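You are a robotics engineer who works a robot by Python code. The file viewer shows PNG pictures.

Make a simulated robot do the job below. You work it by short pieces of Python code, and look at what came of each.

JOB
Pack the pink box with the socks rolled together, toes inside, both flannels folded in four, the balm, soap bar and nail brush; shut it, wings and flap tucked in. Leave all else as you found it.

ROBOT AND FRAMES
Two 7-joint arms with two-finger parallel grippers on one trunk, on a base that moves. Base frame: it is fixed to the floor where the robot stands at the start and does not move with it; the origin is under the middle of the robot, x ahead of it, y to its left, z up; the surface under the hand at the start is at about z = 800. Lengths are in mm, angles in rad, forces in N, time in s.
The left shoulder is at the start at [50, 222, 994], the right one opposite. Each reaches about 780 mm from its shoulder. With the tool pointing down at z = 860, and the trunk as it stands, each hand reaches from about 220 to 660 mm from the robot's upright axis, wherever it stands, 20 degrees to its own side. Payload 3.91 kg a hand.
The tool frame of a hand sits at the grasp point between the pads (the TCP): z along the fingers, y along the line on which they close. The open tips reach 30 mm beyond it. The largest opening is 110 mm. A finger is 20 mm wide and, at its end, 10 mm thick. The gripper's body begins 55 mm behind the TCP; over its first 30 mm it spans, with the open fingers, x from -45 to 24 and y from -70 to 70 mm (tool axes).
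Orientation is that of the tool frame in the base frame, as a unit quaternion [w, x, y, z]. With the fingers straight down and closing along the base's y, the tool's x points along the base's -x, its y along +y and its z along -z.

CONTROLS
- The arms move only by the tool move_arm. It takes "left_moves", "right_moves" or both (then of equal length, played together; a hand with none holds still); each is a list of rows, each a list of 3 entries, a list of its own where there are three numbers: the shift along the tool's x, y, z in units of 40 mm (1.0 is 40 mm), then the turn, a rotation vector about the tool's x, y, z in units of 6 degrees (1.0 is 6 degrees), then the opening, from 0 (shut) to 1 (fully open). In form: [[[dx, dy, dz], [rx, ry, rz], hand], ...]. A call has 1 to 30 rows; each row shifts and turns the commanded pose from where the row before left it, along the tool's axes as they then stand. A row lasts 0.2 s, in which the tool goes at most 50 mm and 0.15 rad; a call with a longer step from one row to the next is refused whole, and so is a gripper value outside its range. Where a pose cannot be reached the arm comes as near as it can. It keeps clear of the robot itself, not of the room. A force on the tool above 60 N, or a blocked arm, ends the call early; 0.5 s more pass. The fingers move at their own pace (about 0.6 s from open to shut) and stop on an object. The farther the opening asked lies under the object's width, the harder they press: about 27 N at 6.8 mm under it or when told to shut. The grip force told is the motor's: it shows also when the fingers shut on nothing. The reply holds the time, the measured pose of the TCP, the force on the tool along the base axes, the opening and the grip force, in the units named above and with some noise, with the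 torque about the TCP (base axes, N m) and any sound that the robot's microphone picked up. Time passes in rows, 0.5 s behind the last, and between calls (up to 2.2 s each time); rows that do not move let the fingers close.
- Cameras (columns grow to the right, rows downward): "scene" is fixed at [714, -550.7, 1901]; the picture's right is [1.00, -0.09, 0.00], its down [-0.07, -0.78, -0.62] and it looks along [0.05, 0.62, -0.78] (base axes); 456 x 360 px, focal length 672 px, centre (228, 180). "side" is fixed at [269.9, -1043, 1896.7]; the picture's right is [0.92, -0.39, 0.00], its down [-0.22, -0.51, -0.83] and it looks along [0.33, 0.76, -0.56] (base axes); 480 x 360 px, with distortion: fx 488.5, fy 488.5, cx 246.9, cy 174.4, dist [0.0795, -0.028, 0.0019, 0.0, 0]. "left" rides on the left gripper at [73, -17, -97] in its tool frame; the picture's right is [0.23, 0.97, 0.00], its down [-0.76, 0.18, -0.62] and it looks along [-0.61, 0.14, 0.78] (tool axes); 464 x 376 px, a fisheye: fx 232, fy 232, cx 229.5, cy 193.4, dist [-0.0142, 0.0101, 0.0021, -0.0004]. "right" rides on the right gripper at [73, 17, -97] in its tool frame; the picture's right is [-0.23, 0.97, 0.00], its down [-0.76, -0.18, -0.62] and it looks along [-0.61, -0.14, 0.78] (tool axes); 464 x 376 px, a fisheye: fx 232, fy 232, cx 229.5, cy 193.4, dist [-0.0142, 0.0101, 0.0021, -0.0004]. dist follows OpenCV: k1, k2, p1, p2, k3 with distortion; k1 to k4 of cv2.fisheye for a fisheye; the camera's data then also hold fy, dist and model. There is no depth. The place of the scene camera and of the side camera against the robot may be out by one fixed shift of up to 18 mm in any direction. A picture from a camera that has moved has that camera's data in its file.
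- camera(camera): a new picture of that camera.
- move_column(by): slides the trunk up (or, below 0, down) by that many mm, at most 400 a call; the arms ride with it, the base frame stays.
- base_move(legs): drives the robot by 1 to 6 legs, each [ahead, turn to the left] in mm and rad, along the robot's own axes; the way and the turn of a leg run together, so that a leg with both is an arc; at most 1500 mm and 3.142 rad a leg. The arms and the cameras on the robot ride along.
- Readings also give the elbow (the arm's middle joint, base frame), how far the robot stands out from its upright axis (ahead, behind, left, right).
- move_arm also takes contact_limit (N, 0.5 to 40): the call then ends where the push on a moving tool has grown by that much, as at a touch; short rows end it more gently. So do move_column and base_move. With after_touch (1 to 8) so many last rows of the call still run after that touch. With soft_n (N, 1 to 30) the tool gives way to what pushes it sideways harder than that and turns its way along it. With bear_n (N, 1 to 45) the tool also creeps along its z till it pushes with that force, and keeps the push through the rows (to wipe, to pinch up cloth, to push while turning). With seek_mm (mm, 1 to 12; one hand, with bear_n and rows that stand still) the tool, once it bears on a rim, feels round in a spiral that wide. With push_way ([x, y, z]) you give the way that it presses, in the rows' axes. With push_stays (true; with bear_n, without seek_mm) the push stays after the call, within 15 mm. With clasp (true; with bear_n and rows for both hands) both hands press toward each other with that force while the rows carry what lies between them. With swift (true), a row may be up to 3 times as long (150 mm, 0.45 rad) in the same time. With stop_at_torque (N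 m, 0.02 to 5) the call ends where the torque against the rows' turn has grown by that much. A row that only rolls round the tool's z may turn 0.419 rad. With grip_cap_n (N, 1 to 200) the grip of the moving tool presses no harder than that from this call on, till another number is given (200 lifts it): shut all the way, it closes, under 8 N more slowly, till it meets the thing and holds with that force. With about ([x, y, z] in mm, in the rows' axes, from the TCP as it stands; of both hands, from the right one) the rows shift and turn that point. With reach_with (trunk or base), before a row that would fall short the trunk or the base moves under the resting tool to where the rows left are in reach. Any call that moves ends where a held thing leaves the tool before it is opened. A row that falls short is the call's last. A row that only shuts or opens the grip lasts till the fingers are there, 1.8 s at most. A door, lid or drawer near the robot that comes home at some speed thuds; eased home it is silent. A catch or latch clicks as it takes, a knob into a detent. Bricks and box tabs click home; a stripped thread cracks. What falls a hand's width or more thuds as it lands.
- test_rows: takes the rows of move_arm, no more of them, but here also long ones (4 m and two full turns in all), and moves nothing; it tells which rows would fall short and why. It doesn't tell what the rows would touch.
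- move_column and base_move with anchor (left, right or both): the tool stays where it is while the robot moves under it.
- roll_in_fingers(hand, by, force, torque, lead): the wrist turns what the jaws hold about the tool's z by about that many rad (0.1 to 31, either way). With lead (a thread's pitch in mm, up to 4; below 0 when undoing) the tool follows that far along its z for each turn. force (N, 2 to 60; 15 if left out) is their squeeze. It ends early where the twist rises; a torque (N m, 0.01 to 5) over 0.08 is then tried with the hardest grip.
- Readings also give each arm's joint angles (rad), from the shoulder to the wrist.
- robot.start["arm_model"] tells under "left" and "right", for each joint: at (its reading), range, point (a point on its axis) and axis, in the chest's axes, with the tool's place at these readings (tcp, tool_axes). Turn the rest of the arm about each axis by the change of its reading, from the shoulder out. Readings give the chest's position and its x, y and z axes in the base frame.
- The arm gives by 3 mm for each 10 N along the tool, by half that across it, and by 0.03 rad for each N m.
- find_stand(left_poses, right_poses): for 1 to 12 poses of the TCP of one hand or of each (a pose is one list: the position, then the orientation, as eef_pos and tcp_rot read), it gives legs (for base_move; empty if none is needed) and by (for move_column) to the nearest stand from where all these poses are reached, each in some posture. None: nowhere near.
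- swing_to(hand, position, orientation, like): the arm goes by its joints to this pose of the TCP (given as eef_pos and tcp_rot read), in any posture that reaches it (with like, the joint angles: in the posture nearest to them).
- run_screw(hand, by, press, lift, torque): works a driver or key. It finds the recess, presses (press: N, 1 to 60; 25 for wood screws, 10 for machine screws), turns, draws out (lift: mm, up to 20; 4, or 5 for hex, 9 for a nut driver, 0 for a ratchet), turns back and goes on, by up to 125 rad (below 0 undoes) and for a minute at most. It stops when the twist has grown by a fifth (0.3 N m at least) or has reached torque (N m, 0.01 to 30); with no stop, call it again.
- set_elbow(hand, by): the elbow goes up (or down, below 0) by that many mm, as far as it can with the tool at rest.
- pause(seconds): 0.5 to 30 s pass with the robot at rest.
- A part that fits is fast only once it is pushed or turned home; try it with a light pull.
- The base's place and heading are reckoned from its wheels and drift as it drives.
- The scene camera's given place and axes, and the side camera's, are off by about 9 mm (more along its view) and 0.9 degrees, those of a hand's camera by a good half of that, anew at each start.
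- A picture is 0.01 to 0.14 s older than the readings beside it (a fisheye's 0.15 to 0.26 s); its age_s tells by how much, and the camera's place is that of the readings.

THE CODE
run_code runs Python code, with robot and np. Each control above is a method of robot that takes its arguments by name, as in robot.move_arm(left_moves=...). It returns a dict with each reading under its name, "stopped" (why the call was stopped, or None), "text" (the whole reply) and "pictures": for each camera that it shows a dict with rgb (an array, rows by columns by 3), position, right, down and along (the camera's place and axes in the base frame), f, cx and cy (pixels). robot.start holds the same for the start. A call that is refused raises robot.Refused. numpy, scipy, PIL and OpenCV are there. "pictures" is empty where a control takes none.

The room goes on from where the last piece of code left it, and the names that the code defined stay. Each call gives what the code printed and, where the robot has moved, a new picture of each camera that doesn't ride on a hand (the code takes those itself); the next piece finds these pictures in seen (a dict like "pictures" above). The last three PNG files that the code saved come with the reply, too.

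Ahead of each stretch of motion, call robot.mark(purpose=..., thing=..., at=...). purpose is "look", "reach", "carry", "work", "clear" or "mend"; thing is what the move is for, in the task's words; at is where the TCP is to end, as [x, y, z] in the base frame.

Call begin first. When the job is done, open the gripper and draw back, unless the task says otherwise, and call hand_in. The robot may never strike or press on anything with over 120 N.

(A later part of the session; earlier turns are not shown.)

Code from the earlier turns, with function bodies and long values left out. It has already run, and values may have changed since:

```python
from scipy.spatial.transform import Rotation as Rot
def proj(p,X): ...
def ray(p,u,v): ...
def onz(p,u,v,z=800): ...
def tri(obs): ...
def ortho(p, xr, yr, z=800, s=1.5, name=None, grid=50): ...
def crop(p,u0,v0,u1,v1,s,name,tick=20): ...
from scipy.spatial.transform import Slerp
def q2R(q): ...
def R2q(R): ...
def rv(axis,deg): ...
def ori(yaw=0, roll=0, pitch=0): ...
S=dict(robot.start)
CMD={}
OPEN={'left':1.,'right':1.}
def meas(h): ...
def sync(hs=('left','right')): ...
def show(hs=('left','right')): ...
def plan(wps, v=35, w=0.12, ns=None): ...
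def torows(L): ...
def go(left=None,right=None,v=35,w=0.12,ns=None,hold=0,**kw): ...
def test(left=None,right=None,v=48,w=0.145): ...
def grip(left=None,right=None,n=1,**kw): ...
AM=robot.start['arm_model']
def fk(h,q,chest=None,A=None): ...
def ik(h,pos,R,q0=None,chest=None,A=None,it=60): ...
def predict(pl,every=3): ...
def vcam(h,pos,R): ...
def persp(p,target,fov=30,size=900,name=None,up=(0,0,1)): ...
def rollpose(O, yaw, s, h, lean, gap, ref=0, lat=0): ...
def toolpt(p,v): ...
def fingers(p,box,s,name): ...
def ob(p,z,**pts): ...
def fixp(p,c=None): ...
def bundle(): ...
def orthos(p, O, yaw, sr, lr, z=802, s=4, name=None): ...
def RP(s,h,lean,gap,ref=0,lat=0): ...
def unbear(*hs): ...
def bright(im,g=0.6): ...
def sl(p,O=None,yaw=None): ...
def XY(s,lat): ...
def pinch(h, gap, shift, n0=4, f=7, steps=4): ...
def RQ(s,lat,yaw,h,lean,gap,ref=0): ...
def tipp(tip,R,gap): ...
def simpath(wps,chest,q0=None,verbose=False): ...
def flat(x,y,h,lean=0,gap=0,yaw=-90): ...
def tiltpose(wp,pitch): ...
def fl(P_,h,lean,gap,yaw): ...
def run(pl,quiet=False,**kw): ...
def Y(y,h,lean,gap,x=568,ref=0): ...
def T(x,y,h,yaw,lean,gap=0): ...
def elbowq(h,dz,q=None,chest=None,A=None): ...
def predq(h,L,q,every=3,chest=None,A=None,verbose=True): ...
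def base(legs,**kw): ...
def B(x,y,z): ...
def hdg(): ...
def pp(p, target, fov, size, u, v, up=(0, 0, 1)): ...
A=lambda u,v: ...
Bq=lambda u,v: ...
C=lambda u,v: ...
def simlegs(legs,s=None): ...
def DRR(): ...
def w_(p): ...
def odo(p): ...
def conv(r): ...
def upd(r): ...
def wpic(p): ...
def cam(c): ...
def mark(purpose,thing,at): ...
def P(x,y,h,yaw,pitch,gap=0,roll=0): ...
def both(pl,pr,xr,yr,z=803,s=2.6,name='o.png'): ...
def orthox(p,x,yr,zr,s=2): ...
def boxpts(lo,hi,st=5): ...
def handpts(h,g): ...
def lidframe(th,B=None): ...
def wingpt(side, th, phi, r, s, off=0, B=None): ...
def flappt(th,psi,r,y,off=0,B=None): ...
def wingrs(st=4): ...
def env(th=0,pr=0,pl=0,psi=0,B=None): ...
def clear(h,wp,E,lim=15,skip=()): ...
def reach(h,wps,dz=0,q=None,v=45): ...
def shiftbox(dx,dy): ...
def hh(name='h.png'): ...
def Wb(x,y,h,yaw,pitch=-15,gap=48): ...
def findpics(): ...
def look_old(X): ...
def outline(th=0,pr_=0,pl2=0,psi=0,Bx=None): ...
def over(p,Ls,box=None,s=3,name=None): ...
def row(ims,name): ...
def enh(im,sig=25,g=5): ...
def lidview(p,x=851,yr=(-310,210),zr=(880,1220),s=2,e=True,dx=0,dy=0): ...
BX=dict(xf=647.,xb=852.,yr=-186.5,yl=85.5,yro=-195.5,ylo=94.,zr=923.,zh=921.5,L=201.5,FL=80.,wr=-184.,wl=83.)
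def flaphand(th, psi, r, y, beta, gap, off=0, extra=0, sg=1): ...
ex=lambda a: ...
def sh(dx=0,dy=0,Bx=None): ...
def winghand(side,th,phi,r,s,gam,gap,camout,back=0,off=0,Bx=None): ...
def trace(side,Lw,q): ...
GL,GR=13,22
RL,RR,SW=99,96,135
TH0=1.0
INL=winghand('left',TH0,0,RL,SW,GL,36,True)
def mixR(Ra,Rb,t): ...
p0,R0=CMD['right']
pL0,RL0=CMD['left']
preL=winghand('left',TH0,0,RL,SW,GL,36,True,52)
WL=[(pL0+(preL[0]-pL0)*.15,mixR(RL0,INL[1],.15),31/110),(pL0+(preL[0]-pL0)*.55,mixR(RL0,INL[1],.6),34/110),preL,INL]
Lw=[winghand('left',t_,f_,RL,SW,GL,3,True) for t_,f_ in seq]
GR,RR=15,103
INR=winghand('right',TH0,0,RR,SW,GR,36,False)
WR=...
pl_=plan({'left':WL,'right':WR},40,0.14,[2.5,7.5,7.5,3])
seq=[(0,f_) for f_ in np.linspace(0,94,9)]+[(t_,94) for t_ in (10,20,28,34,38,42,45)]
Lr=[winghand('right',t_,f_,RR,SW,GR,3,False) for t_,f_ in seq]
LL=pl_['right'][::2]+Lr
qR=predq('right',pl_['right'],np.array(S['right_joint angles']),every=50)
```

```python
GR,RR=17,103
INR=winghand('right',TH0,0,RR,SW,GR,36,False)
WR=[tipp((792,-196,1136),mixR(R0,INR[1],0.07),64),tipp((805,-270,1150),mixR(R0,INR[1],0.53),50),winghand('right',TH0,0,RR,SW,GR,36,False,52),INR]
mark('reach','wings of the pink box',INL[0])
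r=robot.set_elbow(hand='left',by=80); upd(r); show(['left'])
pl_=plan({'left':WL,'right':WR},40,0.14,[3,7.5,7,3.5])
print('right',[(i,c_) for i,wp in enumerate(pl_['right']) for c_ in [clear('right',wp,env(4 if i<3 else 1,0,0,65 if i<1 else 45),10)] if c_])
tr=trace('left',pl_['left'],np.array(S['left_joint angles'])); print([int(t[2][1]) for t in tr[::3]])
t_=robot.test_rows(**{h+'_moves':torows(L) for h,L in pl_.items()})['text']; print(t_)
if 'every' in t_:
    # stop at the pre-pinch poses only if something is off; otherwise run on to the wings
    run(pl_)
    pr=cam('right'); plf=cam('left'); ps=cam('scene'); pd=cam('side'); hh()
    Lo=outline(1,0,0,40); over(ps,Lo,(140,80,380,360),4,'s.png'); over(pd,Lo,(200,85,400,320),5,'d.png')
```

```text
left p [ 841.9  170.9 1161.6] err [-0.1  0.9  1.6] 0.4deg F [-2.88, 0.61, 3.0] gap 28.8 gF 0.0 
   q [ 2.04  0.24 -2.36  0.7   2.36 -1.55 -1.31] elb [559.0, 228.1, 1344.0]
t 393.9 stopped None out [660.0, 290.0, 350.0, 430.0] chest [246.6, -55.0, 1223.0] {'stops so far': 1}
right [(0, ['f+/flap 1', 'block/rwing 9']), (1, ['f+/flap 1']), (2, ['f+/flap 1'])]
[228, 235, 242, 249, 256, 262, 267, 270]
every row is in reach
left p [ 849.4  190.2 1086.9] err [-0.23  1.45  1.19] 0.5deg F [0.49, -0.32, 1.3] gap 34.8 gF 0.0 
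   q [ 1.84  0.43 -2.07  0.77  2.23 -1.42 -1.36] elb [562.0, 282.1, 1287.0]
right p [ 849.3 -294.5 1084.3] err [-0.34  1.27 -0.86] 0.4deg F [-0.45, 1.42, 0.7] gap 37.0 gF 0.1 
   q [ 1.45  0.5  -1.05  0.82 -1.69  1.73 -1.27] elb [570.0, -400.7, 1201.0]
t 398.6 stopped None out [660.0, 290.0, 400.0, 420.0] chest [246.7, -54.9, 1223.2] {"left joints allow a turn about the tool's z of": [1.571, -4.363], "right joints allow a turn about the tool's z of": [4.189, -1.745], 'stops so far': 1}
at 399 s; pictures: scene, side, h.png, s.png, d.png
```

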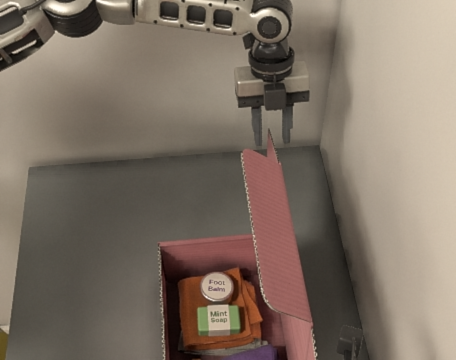

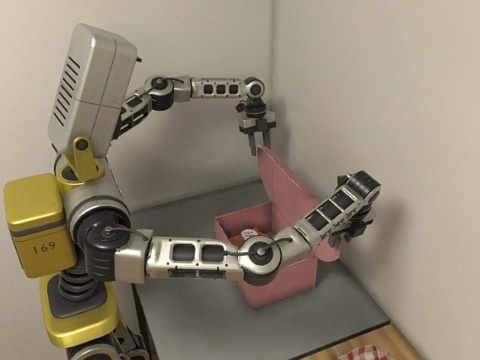

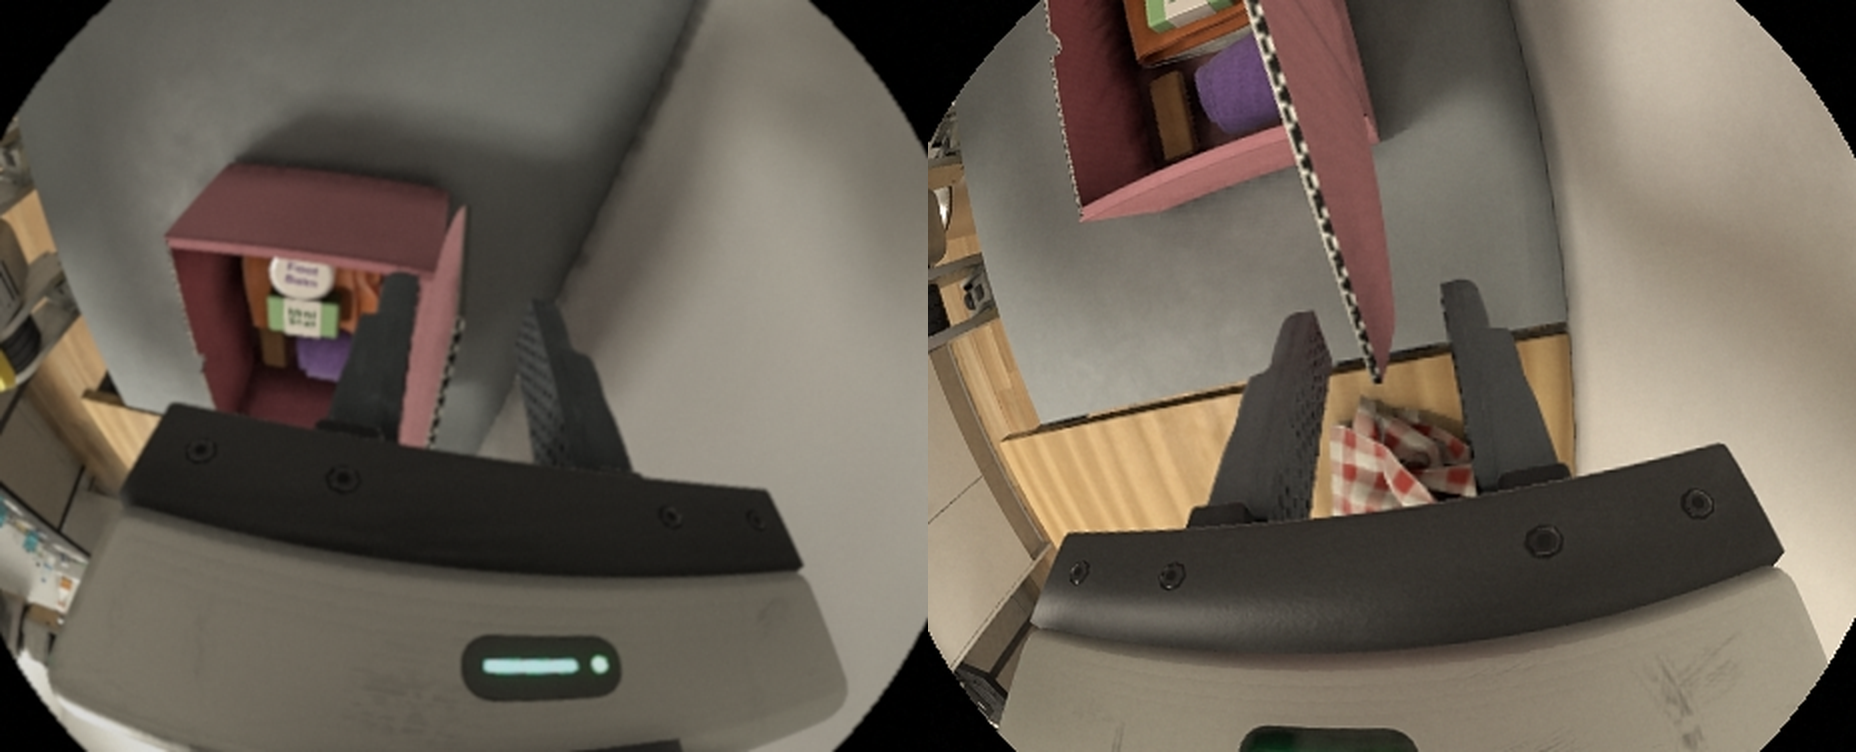

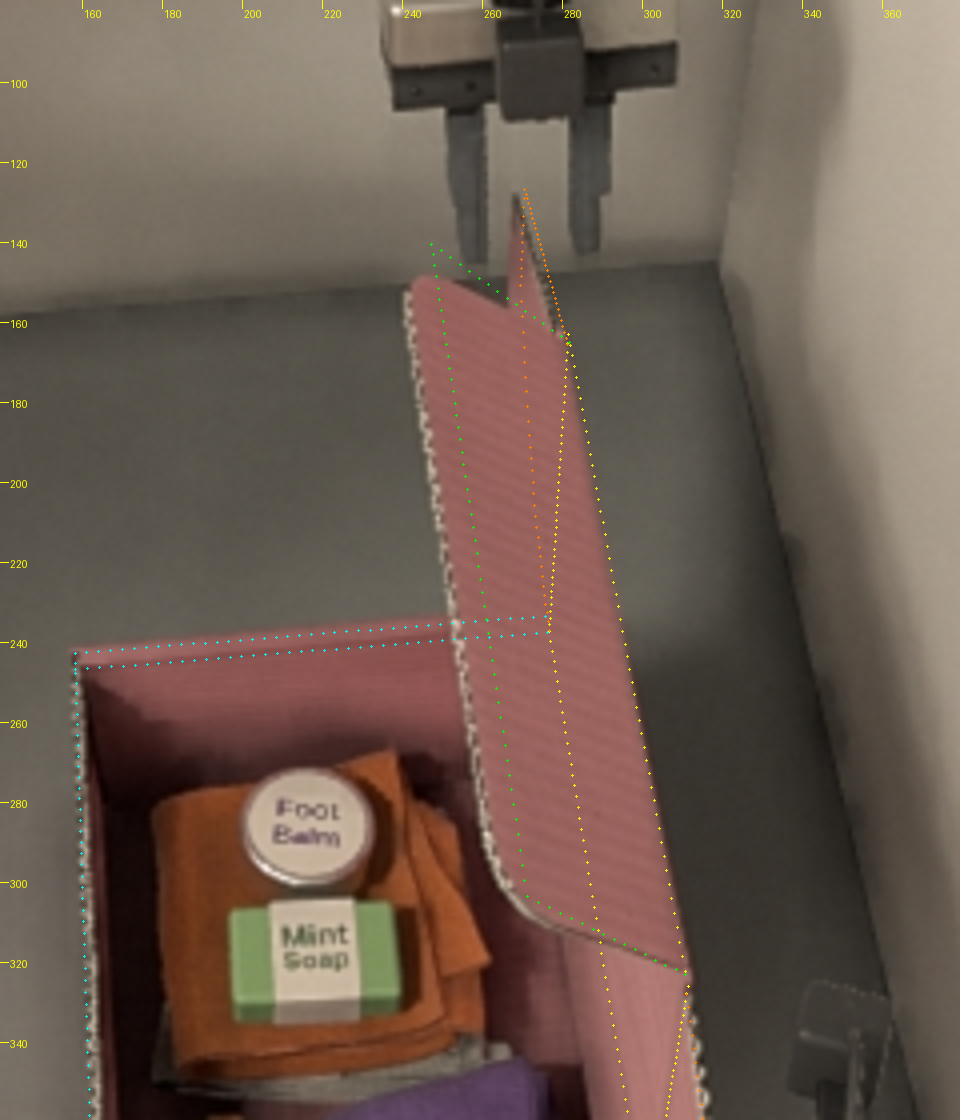

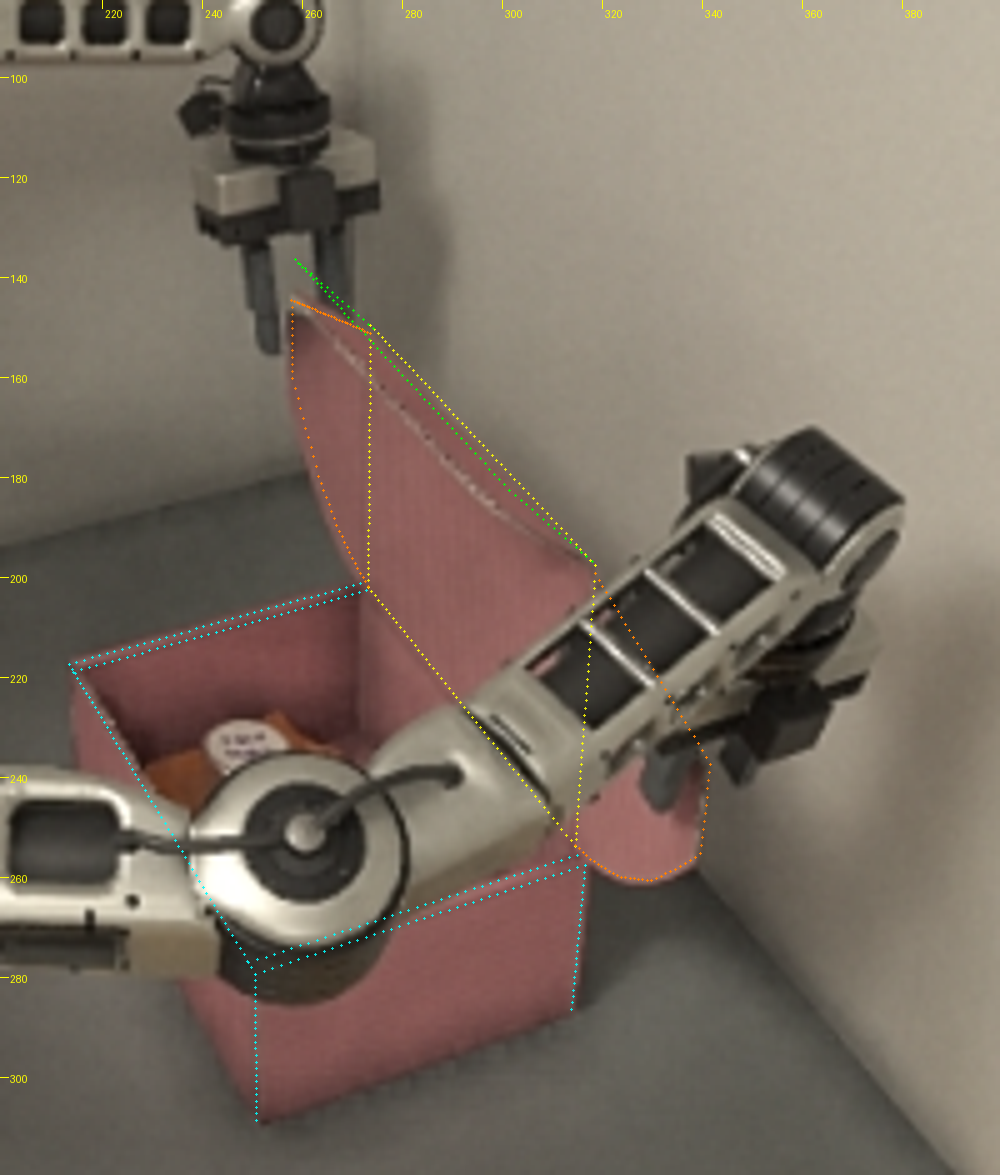

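```python
Lo=outline(1,0,0,53)
row([over(plf,Lo,(70,60,290,240),4),over(pr,Lo,(40,0,290,220),4)],'h.png')
Lw=[winghand('left',t_,f_,RL,SW,GL,3,True) for t_,f_ in [(1,f_) for f_ in np.linspace(0,94,13)]]
for dz in (-80,-100,-120):
    q1,el=elbowq('left',dz); tr=trace('left',Lw,q1)
    print(dz,'start elb',el.round(),'y',[int(t[2][1]) for t in tr],'j6',[round(float(t[0][5]),2) for t in tr[::2]],'e %.3f'%max(t[1] for t in tr))
lo_sv=AM['left']['range'][5][0]; AM['left']['range'][5][0]=-1.85
q1,el=elbowq('left',-120); tr=trace('left',Lw,q1); print('j6>=-1.83',el.round(),[int(t[2][1]) for t in tr],'e %.3f'%max(t[1] for t in tr))
AM['left']['range'][5][0]=lo_sv
print([(round(f_),clear('left',winghand('left',1,f_,RL,SW,GL,3,True),env(1,f_,f_,53),20,skip=(('f+','lwing'),('f-','lwing')))) for f_ in (70,80,90,94)])
```

```text
-80 start elb [ 569.  282. 1208.] y [280, 303, 320, 333, 342, 347, 349, 348, 343, 336, 326, 313, 297] j6 [-1.74, -1.72, -1.71, -1.71, -1.74, -1.79, -1.86] e 0.000
-100 start elb [ 572.  269. 1188.] y [268, 287, 300, 309, 315, 317, 316, 312, 305, 297, 293, 286, 277] j6 [-1.84, -1.86, -1.88, -1.91, -1.96, -1.99, -1.99] e 0.001
-120 start elb [ 576.  244. 1168.] y [243, 255, 272, 283, 291, 296, 299, 301, 300, 297, 293, 286, 277] j6 [-1.95, -1.99, -1.99, -1.99, -1.99, -1.99, -1.99] e 0.001
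j6>=-1.83 [ 571.  273. 1193.] [271, 291, 306, 317, 324, 329, 331, 332, 330, 326, 320, 312, 301] e 0.001
[(70, []), (80, ['block/flap 17']), (90, ['block/flap 15']), (94, ['block/flap 14'])]
at 399 s; pictures: h.png
```

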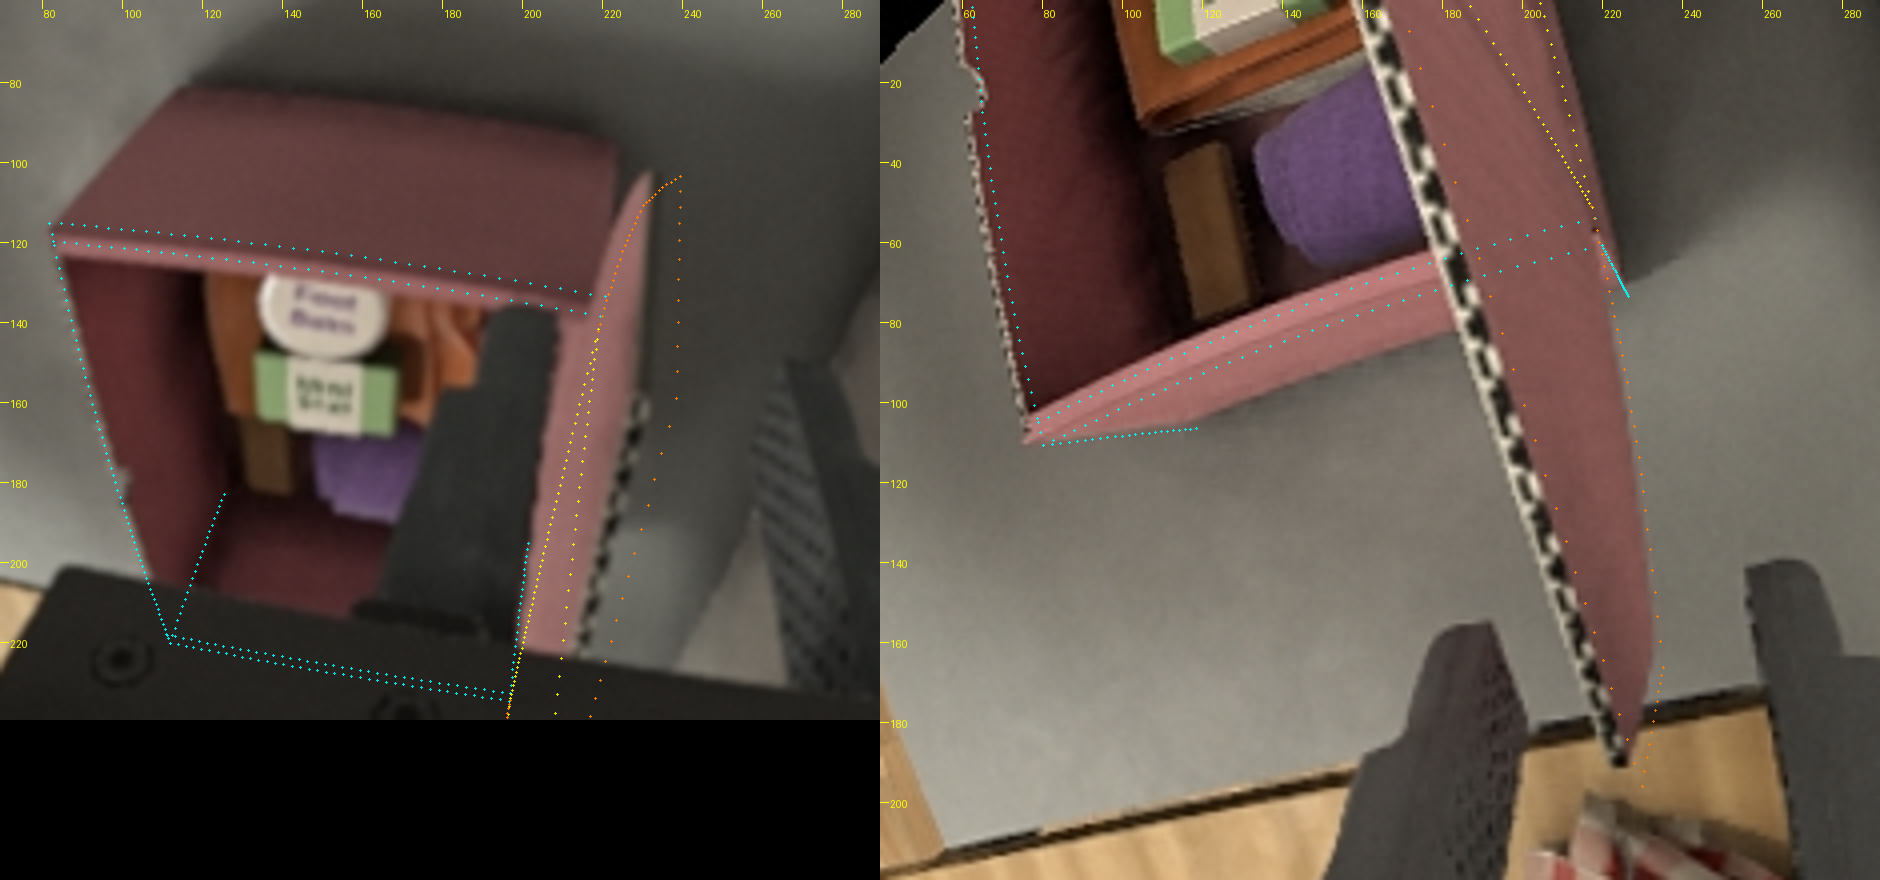

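```python
TH0=2.2
mark('reach','wings of the pink box',INL[0])
r=robot.set_elbow(hand='left',by=-120); upd(r); show(['left'])
def WH(t_,f_,g): return {'left':winghand('left',t_,f_,RL,SW,GL,g,True),'right':winghand('right',t_,f_,RR,SW,GR,g,False)}
def rows2(st):
    Ws=[WH(*s_) for s_ in st]
    return {h:[(CMD[h][0],CMD[h][1],OPEN[h])]+[w[h] for w in Ws] for h in ('left','right')}
if S['left_elbow'][1]<265:
    run(rows2([(TH0,0,18),(TH0,0,0),(TH0,0,0),(TH0,0,0)]))
    print(S['left_finger_gap'],S['right_finger_gap'])
    pr=cam('right'); plf=cam('left'); hh()
    tr=trace('left',[WH(TH0,f_,0)['left'] for f_ in np.linspace(0,95,13)],np.array(S['left_joint angles'])); print([int(t[2][1]) for t in tr])
```

```text
left p [ 849.1  190.4 1086.8] err [-0.53  1.65  1.09] 0.4deg F [-0.6, 0.12, 1.4] gap 34.8 gF 0.1 
   q [ 1.34  0.3  -0.53  0.76  0.88 -1.92 -1.37] elb [575.9, 251.5, 1174.0]
t 401.0 stopped None out [660.0, 290.0, 370.0, 420.0] chest [246.9, -54.9, 1223.9] {'stops so far': 1}
left p [ 845.6  190.2 1086.8] err [-0.6   1.45  1.19] 0.2deg F [-0.81, -0.27, 1.1] gap 2.0 gF 27.8 
   q [ 1.3   0.33 -0.53  0.84  0.89 -1.93 -1.34] elb [572.1, 257.7, 1165.0]
right p [ 846.1 -293.7 1084.2] err [-0.12  2.07 -0.87] 0.6deg F [-0.52, 2.32, 0.1] gap 2.0 gF 26.9 
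   q [ 1.43  0.53 -1.04  0.88 -1.69  1.72 -1.25] elb [566.7, -408.6, 1197.0]
t 401.9 stopped None out [660.0, 290.0, 370.0, 430.0] chest [246.8, -54.8, 1223.8] {'left_mean force': [-1.17, -0.96, 1.4], 'right_mean force': [-0.4, 2.45, 0.18], "left joints allow a turn about the tool's z of": [1.745, -4.363], "right joints allow a turn about the tool's z of": [4.189, -1.745], 'stops so far': 1}
2.0 2.0
[257, 268, 275, 285, 293, 297, 300, 301, 300, 297, 293, 286, 277]
at 402 s; pictures: scene, side, h.png
```

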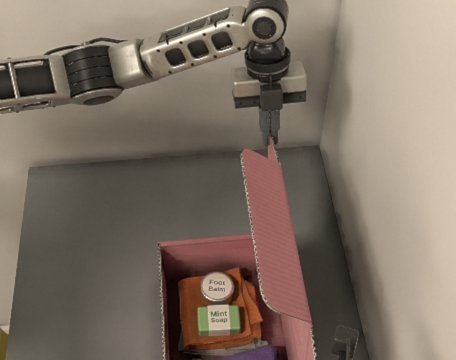

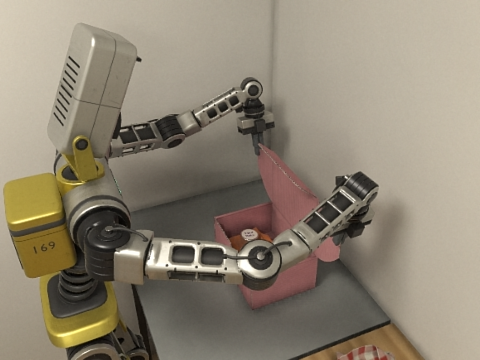

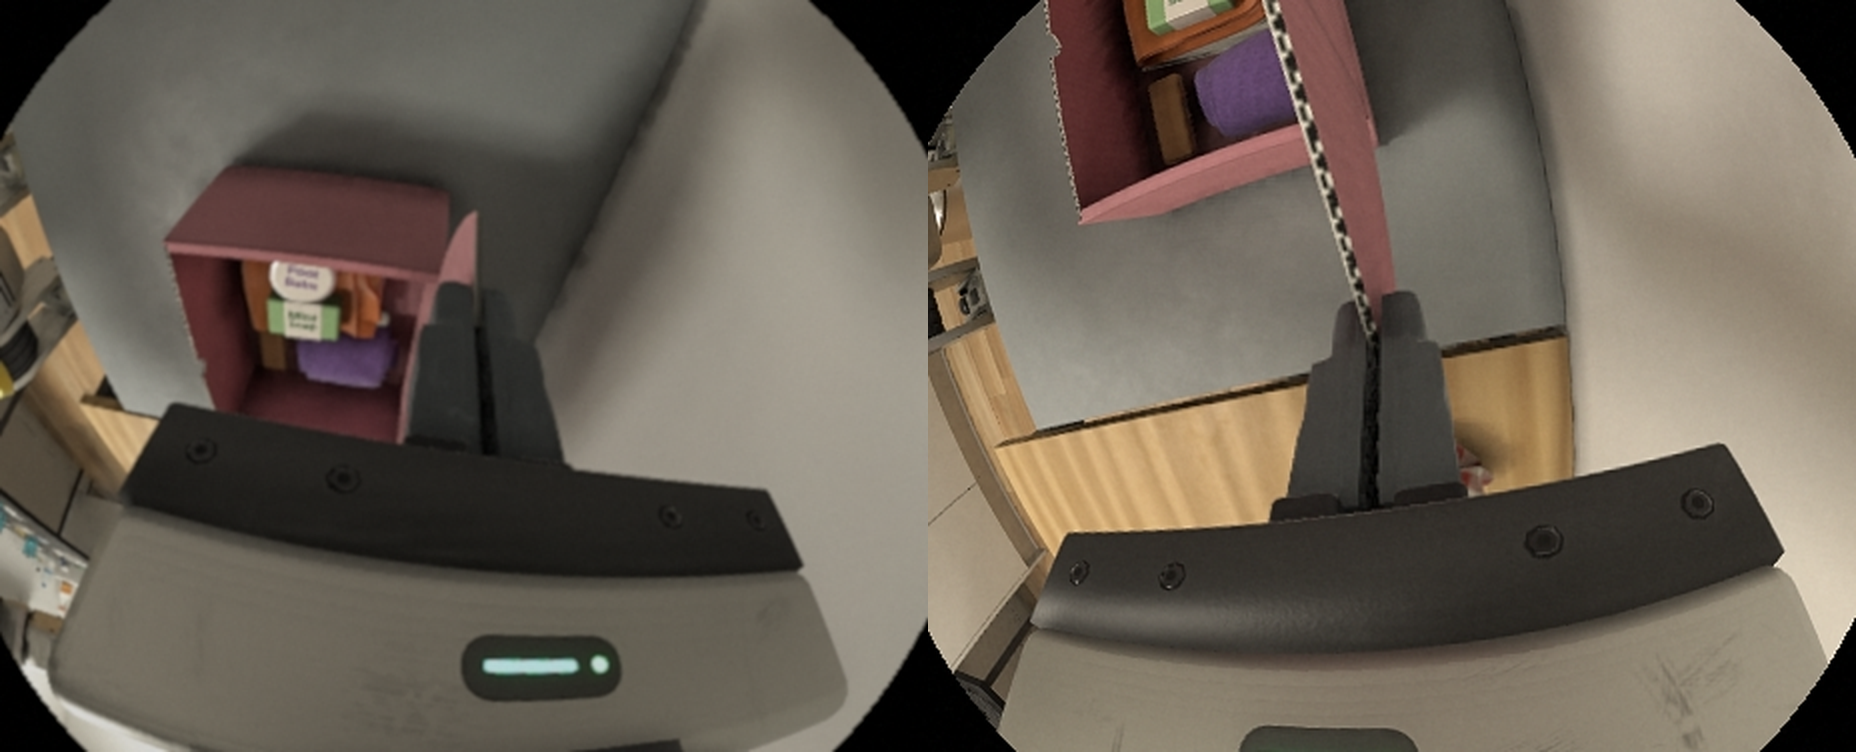

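```python
st=[(TH0,f_,0) for f_ in (3,9,16,24,32,40,48,56,64,72,80,87,92,95)]
pl_=rows2(st)
t_=robot.test_rows(**{h+'_moves':torows(L) for h,L in pl_.items()})['text']; print(t_)
if 'every' in t_:
    mark('work','wings of the pink box',pl_['left'][-1][0]); run(pl_)
    pr=cam('right'); plf=cam('left'); ps=cam('scene'); pd=cam('side')
    Lo=outline(TH0,95,95,53); row([over(plf,Lo,(0,0,464,300),2),over(pr,Lo,(0,0,464,300),2)],'h.png')
    over(ps,Lo,(140,80,380,360),4,'s.png'); over(pd,Lo,(180,85,380,320),5,'d.png')
    print(S['left_torque'],S['right_torque'])
```

```text
every row is in reach
left p [ 741.5   74.6 1082.8] err [0.57 0.82 1.23] 0.5deg F [-1.48, 0.45, 0.0] gap 2.0 gF 27.1 
   q [ 1.36  0.53 -1.16  1.72  1.18 -1.79  1.13] elb [552.9, 307.4, 1177.0]
right p [ 733.7 -172.9 1081.2] err [-1.25  1.36  0.41] 0.2deg F [1.05, 1.26, 4.0] gap 2.0 gF 27.2 
   q [ 1.33  0.57 -1.15  1.83 -2.03  1.79  1.21] elb [557.3, -418.2, 1170.0]
t 405.8 stopped None out [540.0, 290.0, 430.0, 430.0] chest [247.0, -55.0, 1223.3] {"left joints allow a turn about the tool's z of": [4.189, -1.92], "right joints allow a turn about the tool's z of": [1.92, -4.189], 'stops so far': 1}
[-0.08, -0.14, -0.22] [-0.13, 0.01, -0.2]
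at 406 s; pictures: scene, side, h.png, s.png, d.png
```

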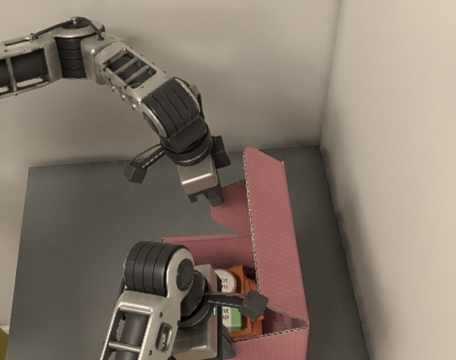

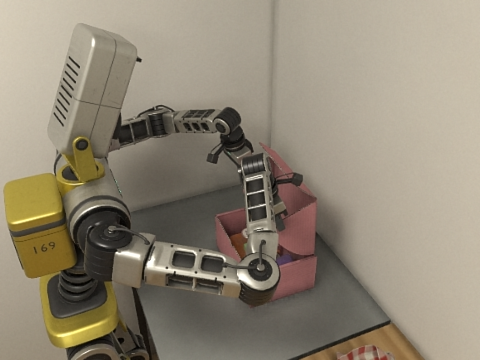

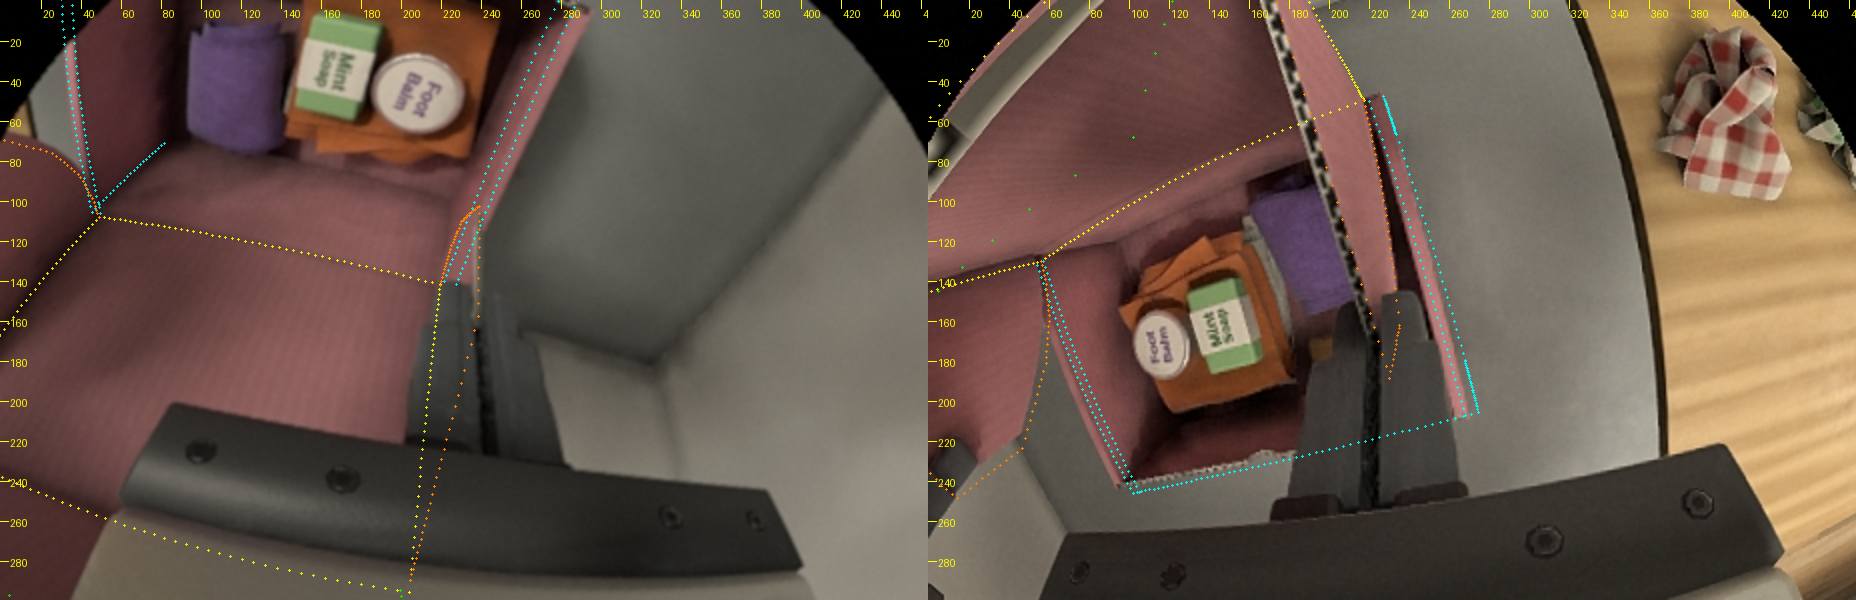

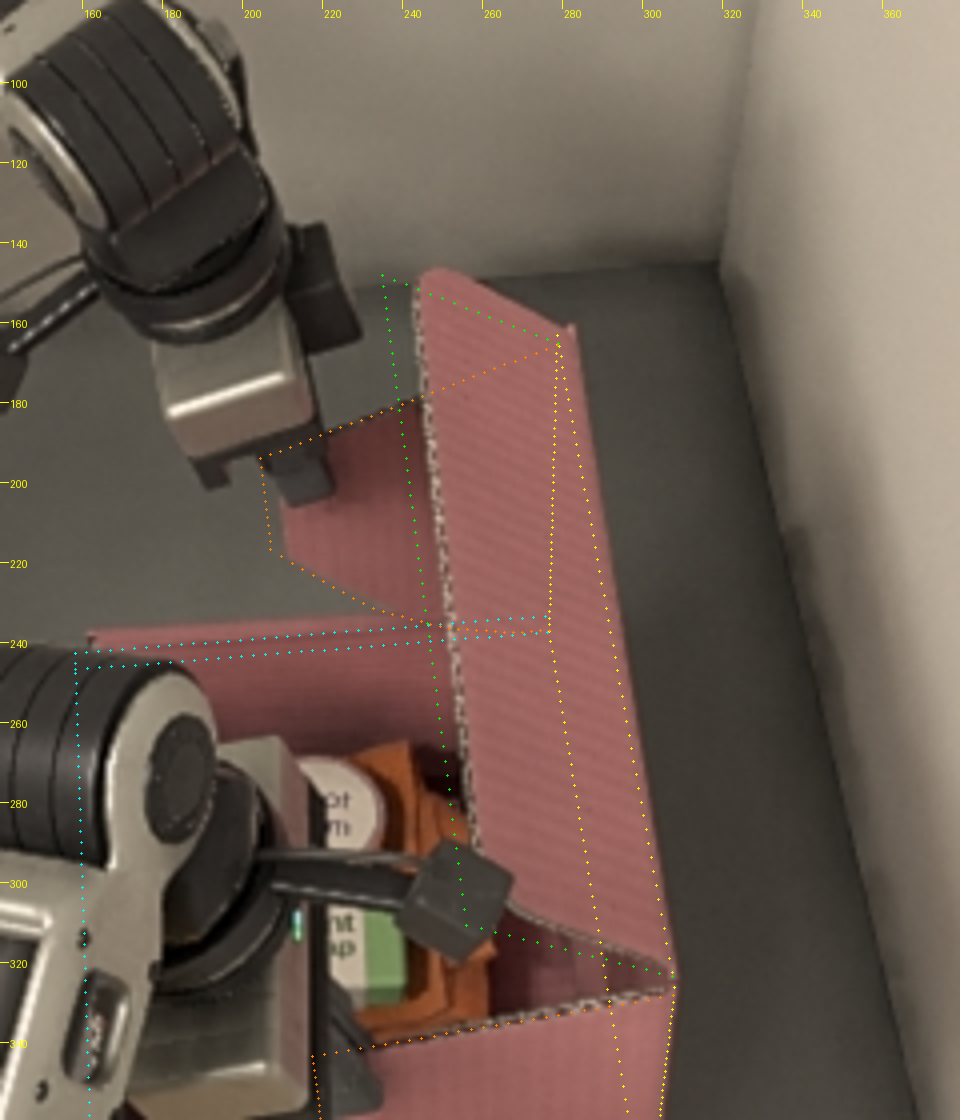

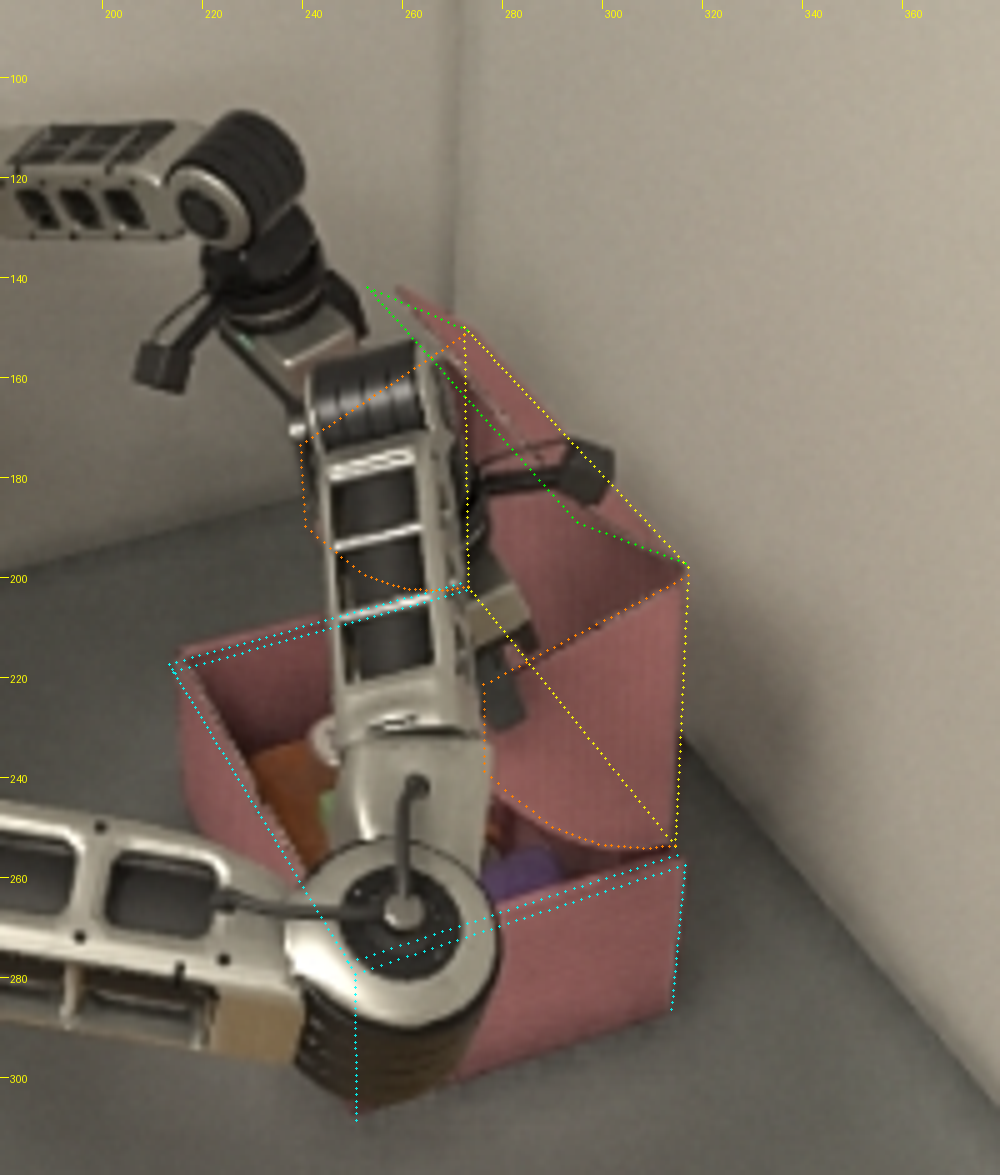

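```python
BT={'e':0.,'t':np.zeros(3)}; BC=np.array([852.5,-190,0.])
def BR(): return rv([0,0,1],BT['e'])
def tw(X): return (np.asarray(X,float)-BC)@BR().T+BC+BT['t']
def twp(wp): return (tw(wp[0]),BR()@wp[1],wp[2])
def itwp(wp): return (BR().T@(wp[0]-BC-BT['t'])+BC,BR().T@wp[1],wp[2])
def outl(*a): return [(tw(np.array(pts,float)),col) for pts,col in outline(*a)]
BT['e']=-1.7; BT['t']=np.array([0,1.5,0])
Lo=outl(2.2,92.5,96.5,50)
row([over(plf,Lo,(150,0,330,170),5),over(pr,Lo,(150,20,330,230),4)],'h.png')
over(ps,Lo,(140,130,340,360),5,'s.png'); over(pd,Lo,(200,130,340,320),6,'d.png')
for h in ('left','right'):
    p,R,_=itwp((*meas(h),0)); print(h,p+30*R[:,2])
```

```text
left [ 741.38   70.57 1053.8 ]
right [ 743.22 -178.36 1052.9 ]
at 406 s; pictures: h.png, s.png, d.png
```

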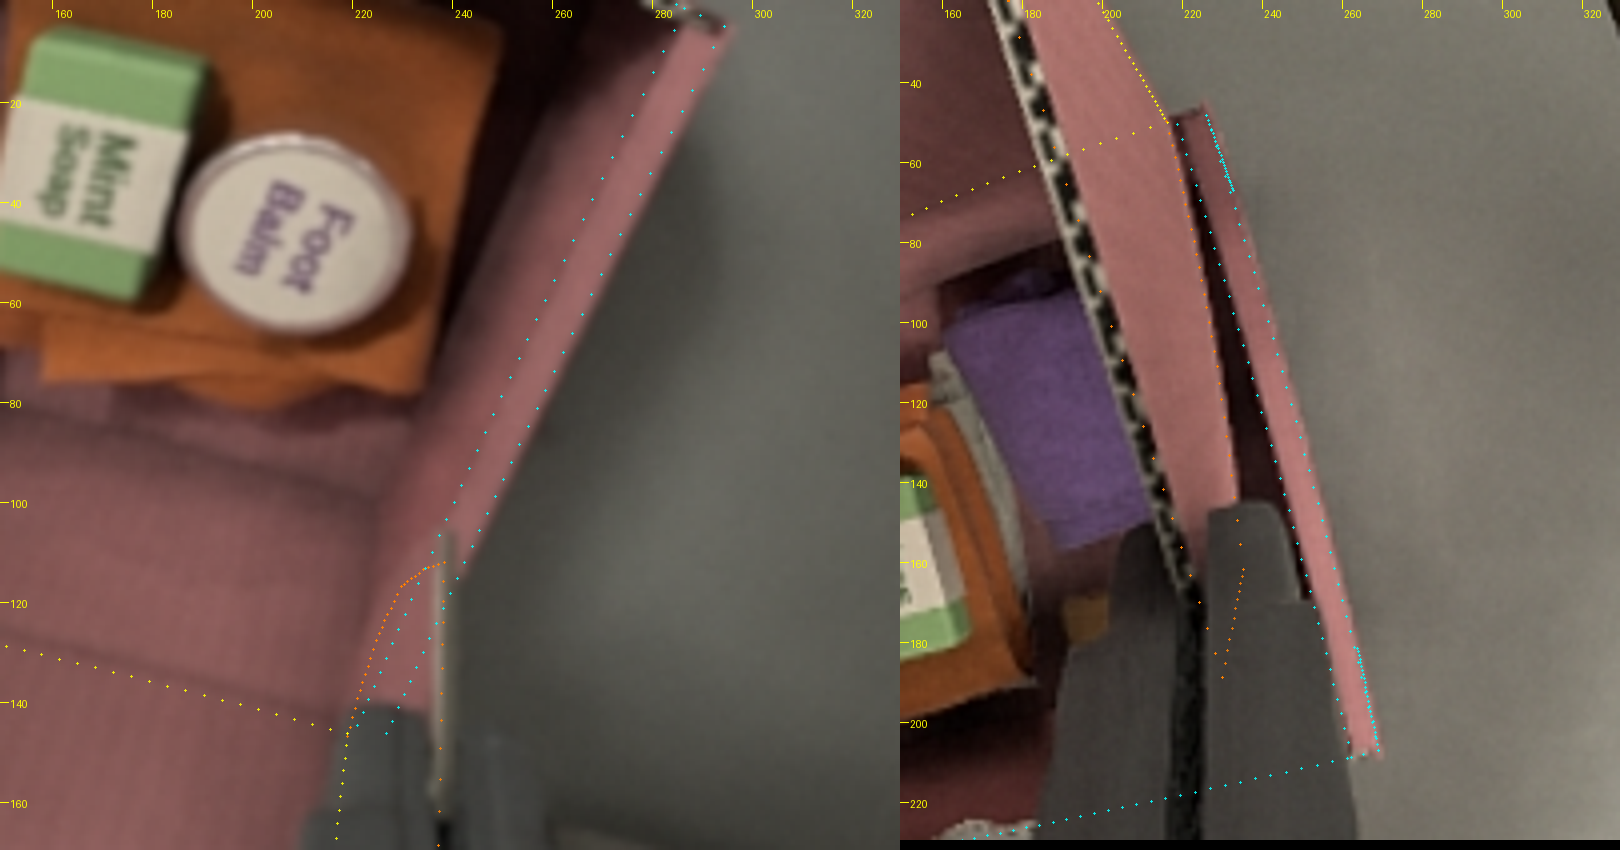

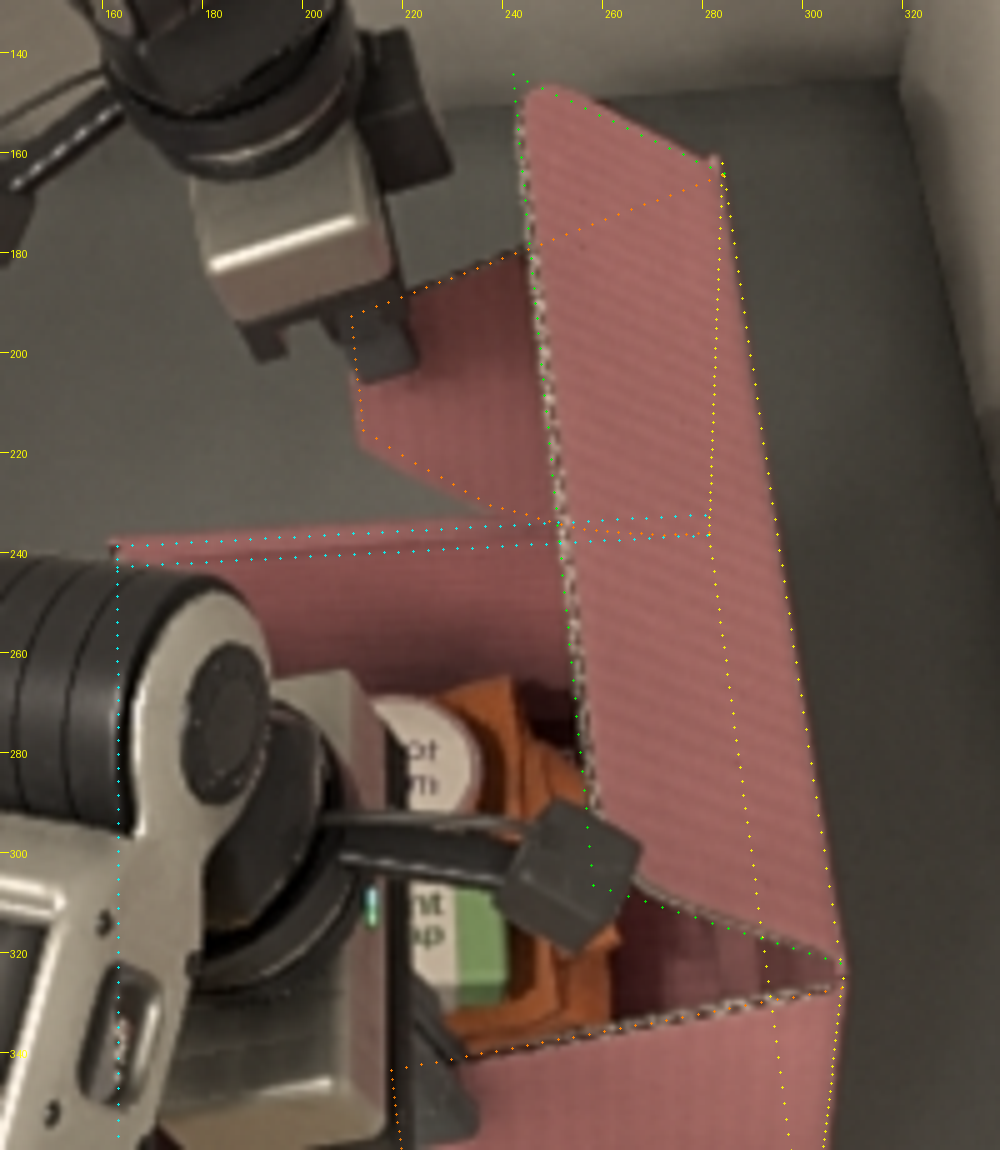

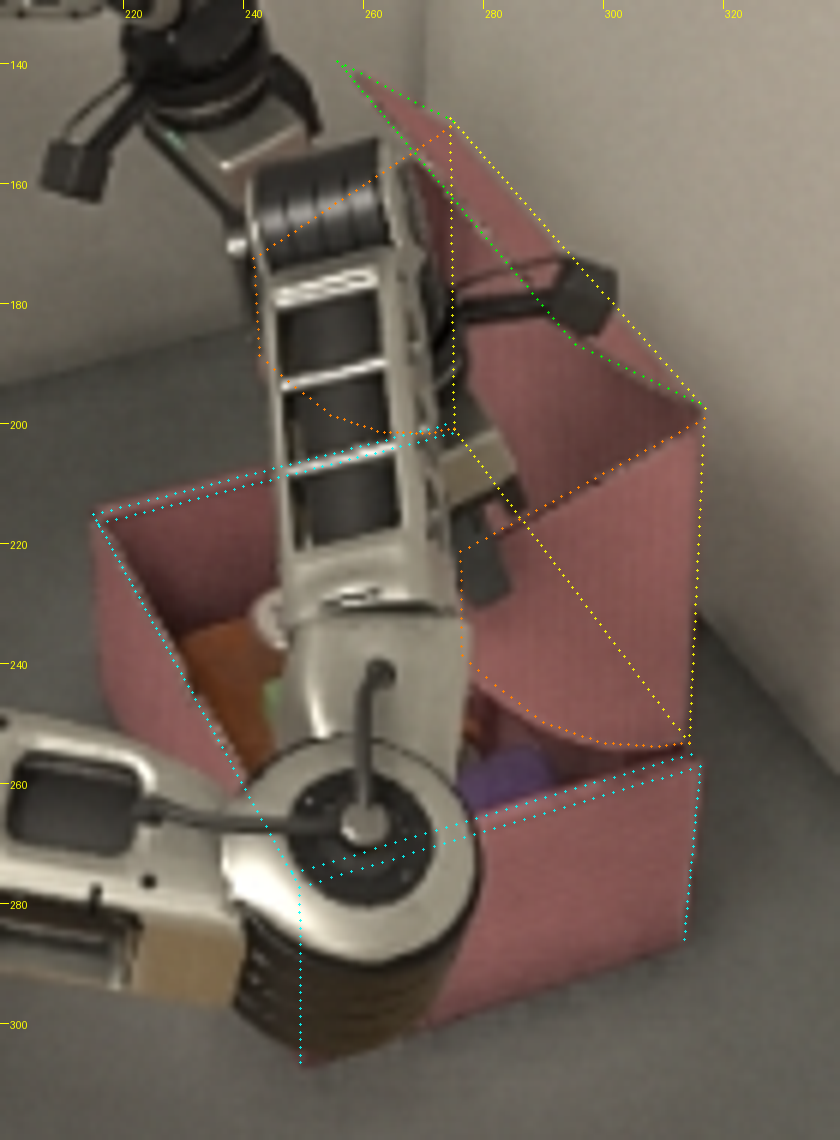

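```python
def lidrot(wp,dth):
    c=tw([BX['xb'],0,BX['zh']]); ax=BR()@np.array([0,-1.,0]); Rr=rv(ax,dth)
    return (c+Rr@(wp[0]-c),Rr@wp[1],wp[2])
H0={h:(CMD[h][0].copy(),CMD[h][1].copy(),0.) for h in ('left','right')}
print(lidrot(H0['left'],38)[0])
qn=np.array(S['left_joint angles'])
print('direct',[int(t[2][1]) for t in trace('left',[lidrot(H0['left'],a) for a in np.arange(0,40,4)],qn)])
for a1 in (0,4,8,12,16):
    q=trace('left',[lidrot(H0['left'],a) for a in np.linspace(0,a1,5)],qn)[-1]
    q1,el=elbowq('left',-200,q[0]); tr=trace('left',[lidrot(H0['left'],a) for a in np.linspace(a1,38,8)],q1)
    print(a1,'before',q[2].round(),'after',el.round(),[int(t[2][1]) for t in tr],'z',int(tr[-1][2][2]),tr[-1][0])
```

```text
[667.7   75.96 974.18]
direct [307, 318, 328, 336, 343, 349, 353, 357, 359, 361]
0 before [ 553.  307. 1176.] after [ 552.  282. 1127.] [281, 296, 309, 321, 332, 341, 348, 353] z 1048 [ 0.71  0.72 -1.24  2.3   0.   -1.54  1.41]
4 before [ 545.  318. 1168.] after [ 542.  286. 1107.] [286, 298, 310, 320, 330, 338, 345, 350] z 1039 [ 0.66  0.71 -1.19  2.3  -0.01 -1.54  1.37]
8 before [ 538.  328. 1161.] after [ 529.  287. 1085.] [287, 297, 307, 317, 325, 333, 340, 345] z 1028 [ 0.59  0.69 -1.12  2.3  -0.03 -1.54  1.32]
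12 before [ 530.  336. 1154.] after [ 514.  284. 1060.] [284, 293, 302, 310, 318, 326, 332, 337] z 1014 [ 0.52  0.66 -1.04  2.3  -0.06 -1.54  1.25]
16 before [ 522.  343. 1146.] after [ 494.  274. 1029.] [274, 282, 290, 297, 305, 312, 318, 324] z 994 [ 0.41  0.6  -0.93  2.3  -0.1  -1.53  1.14]
at 406 s; pictures: none, as the robot has not moved
```

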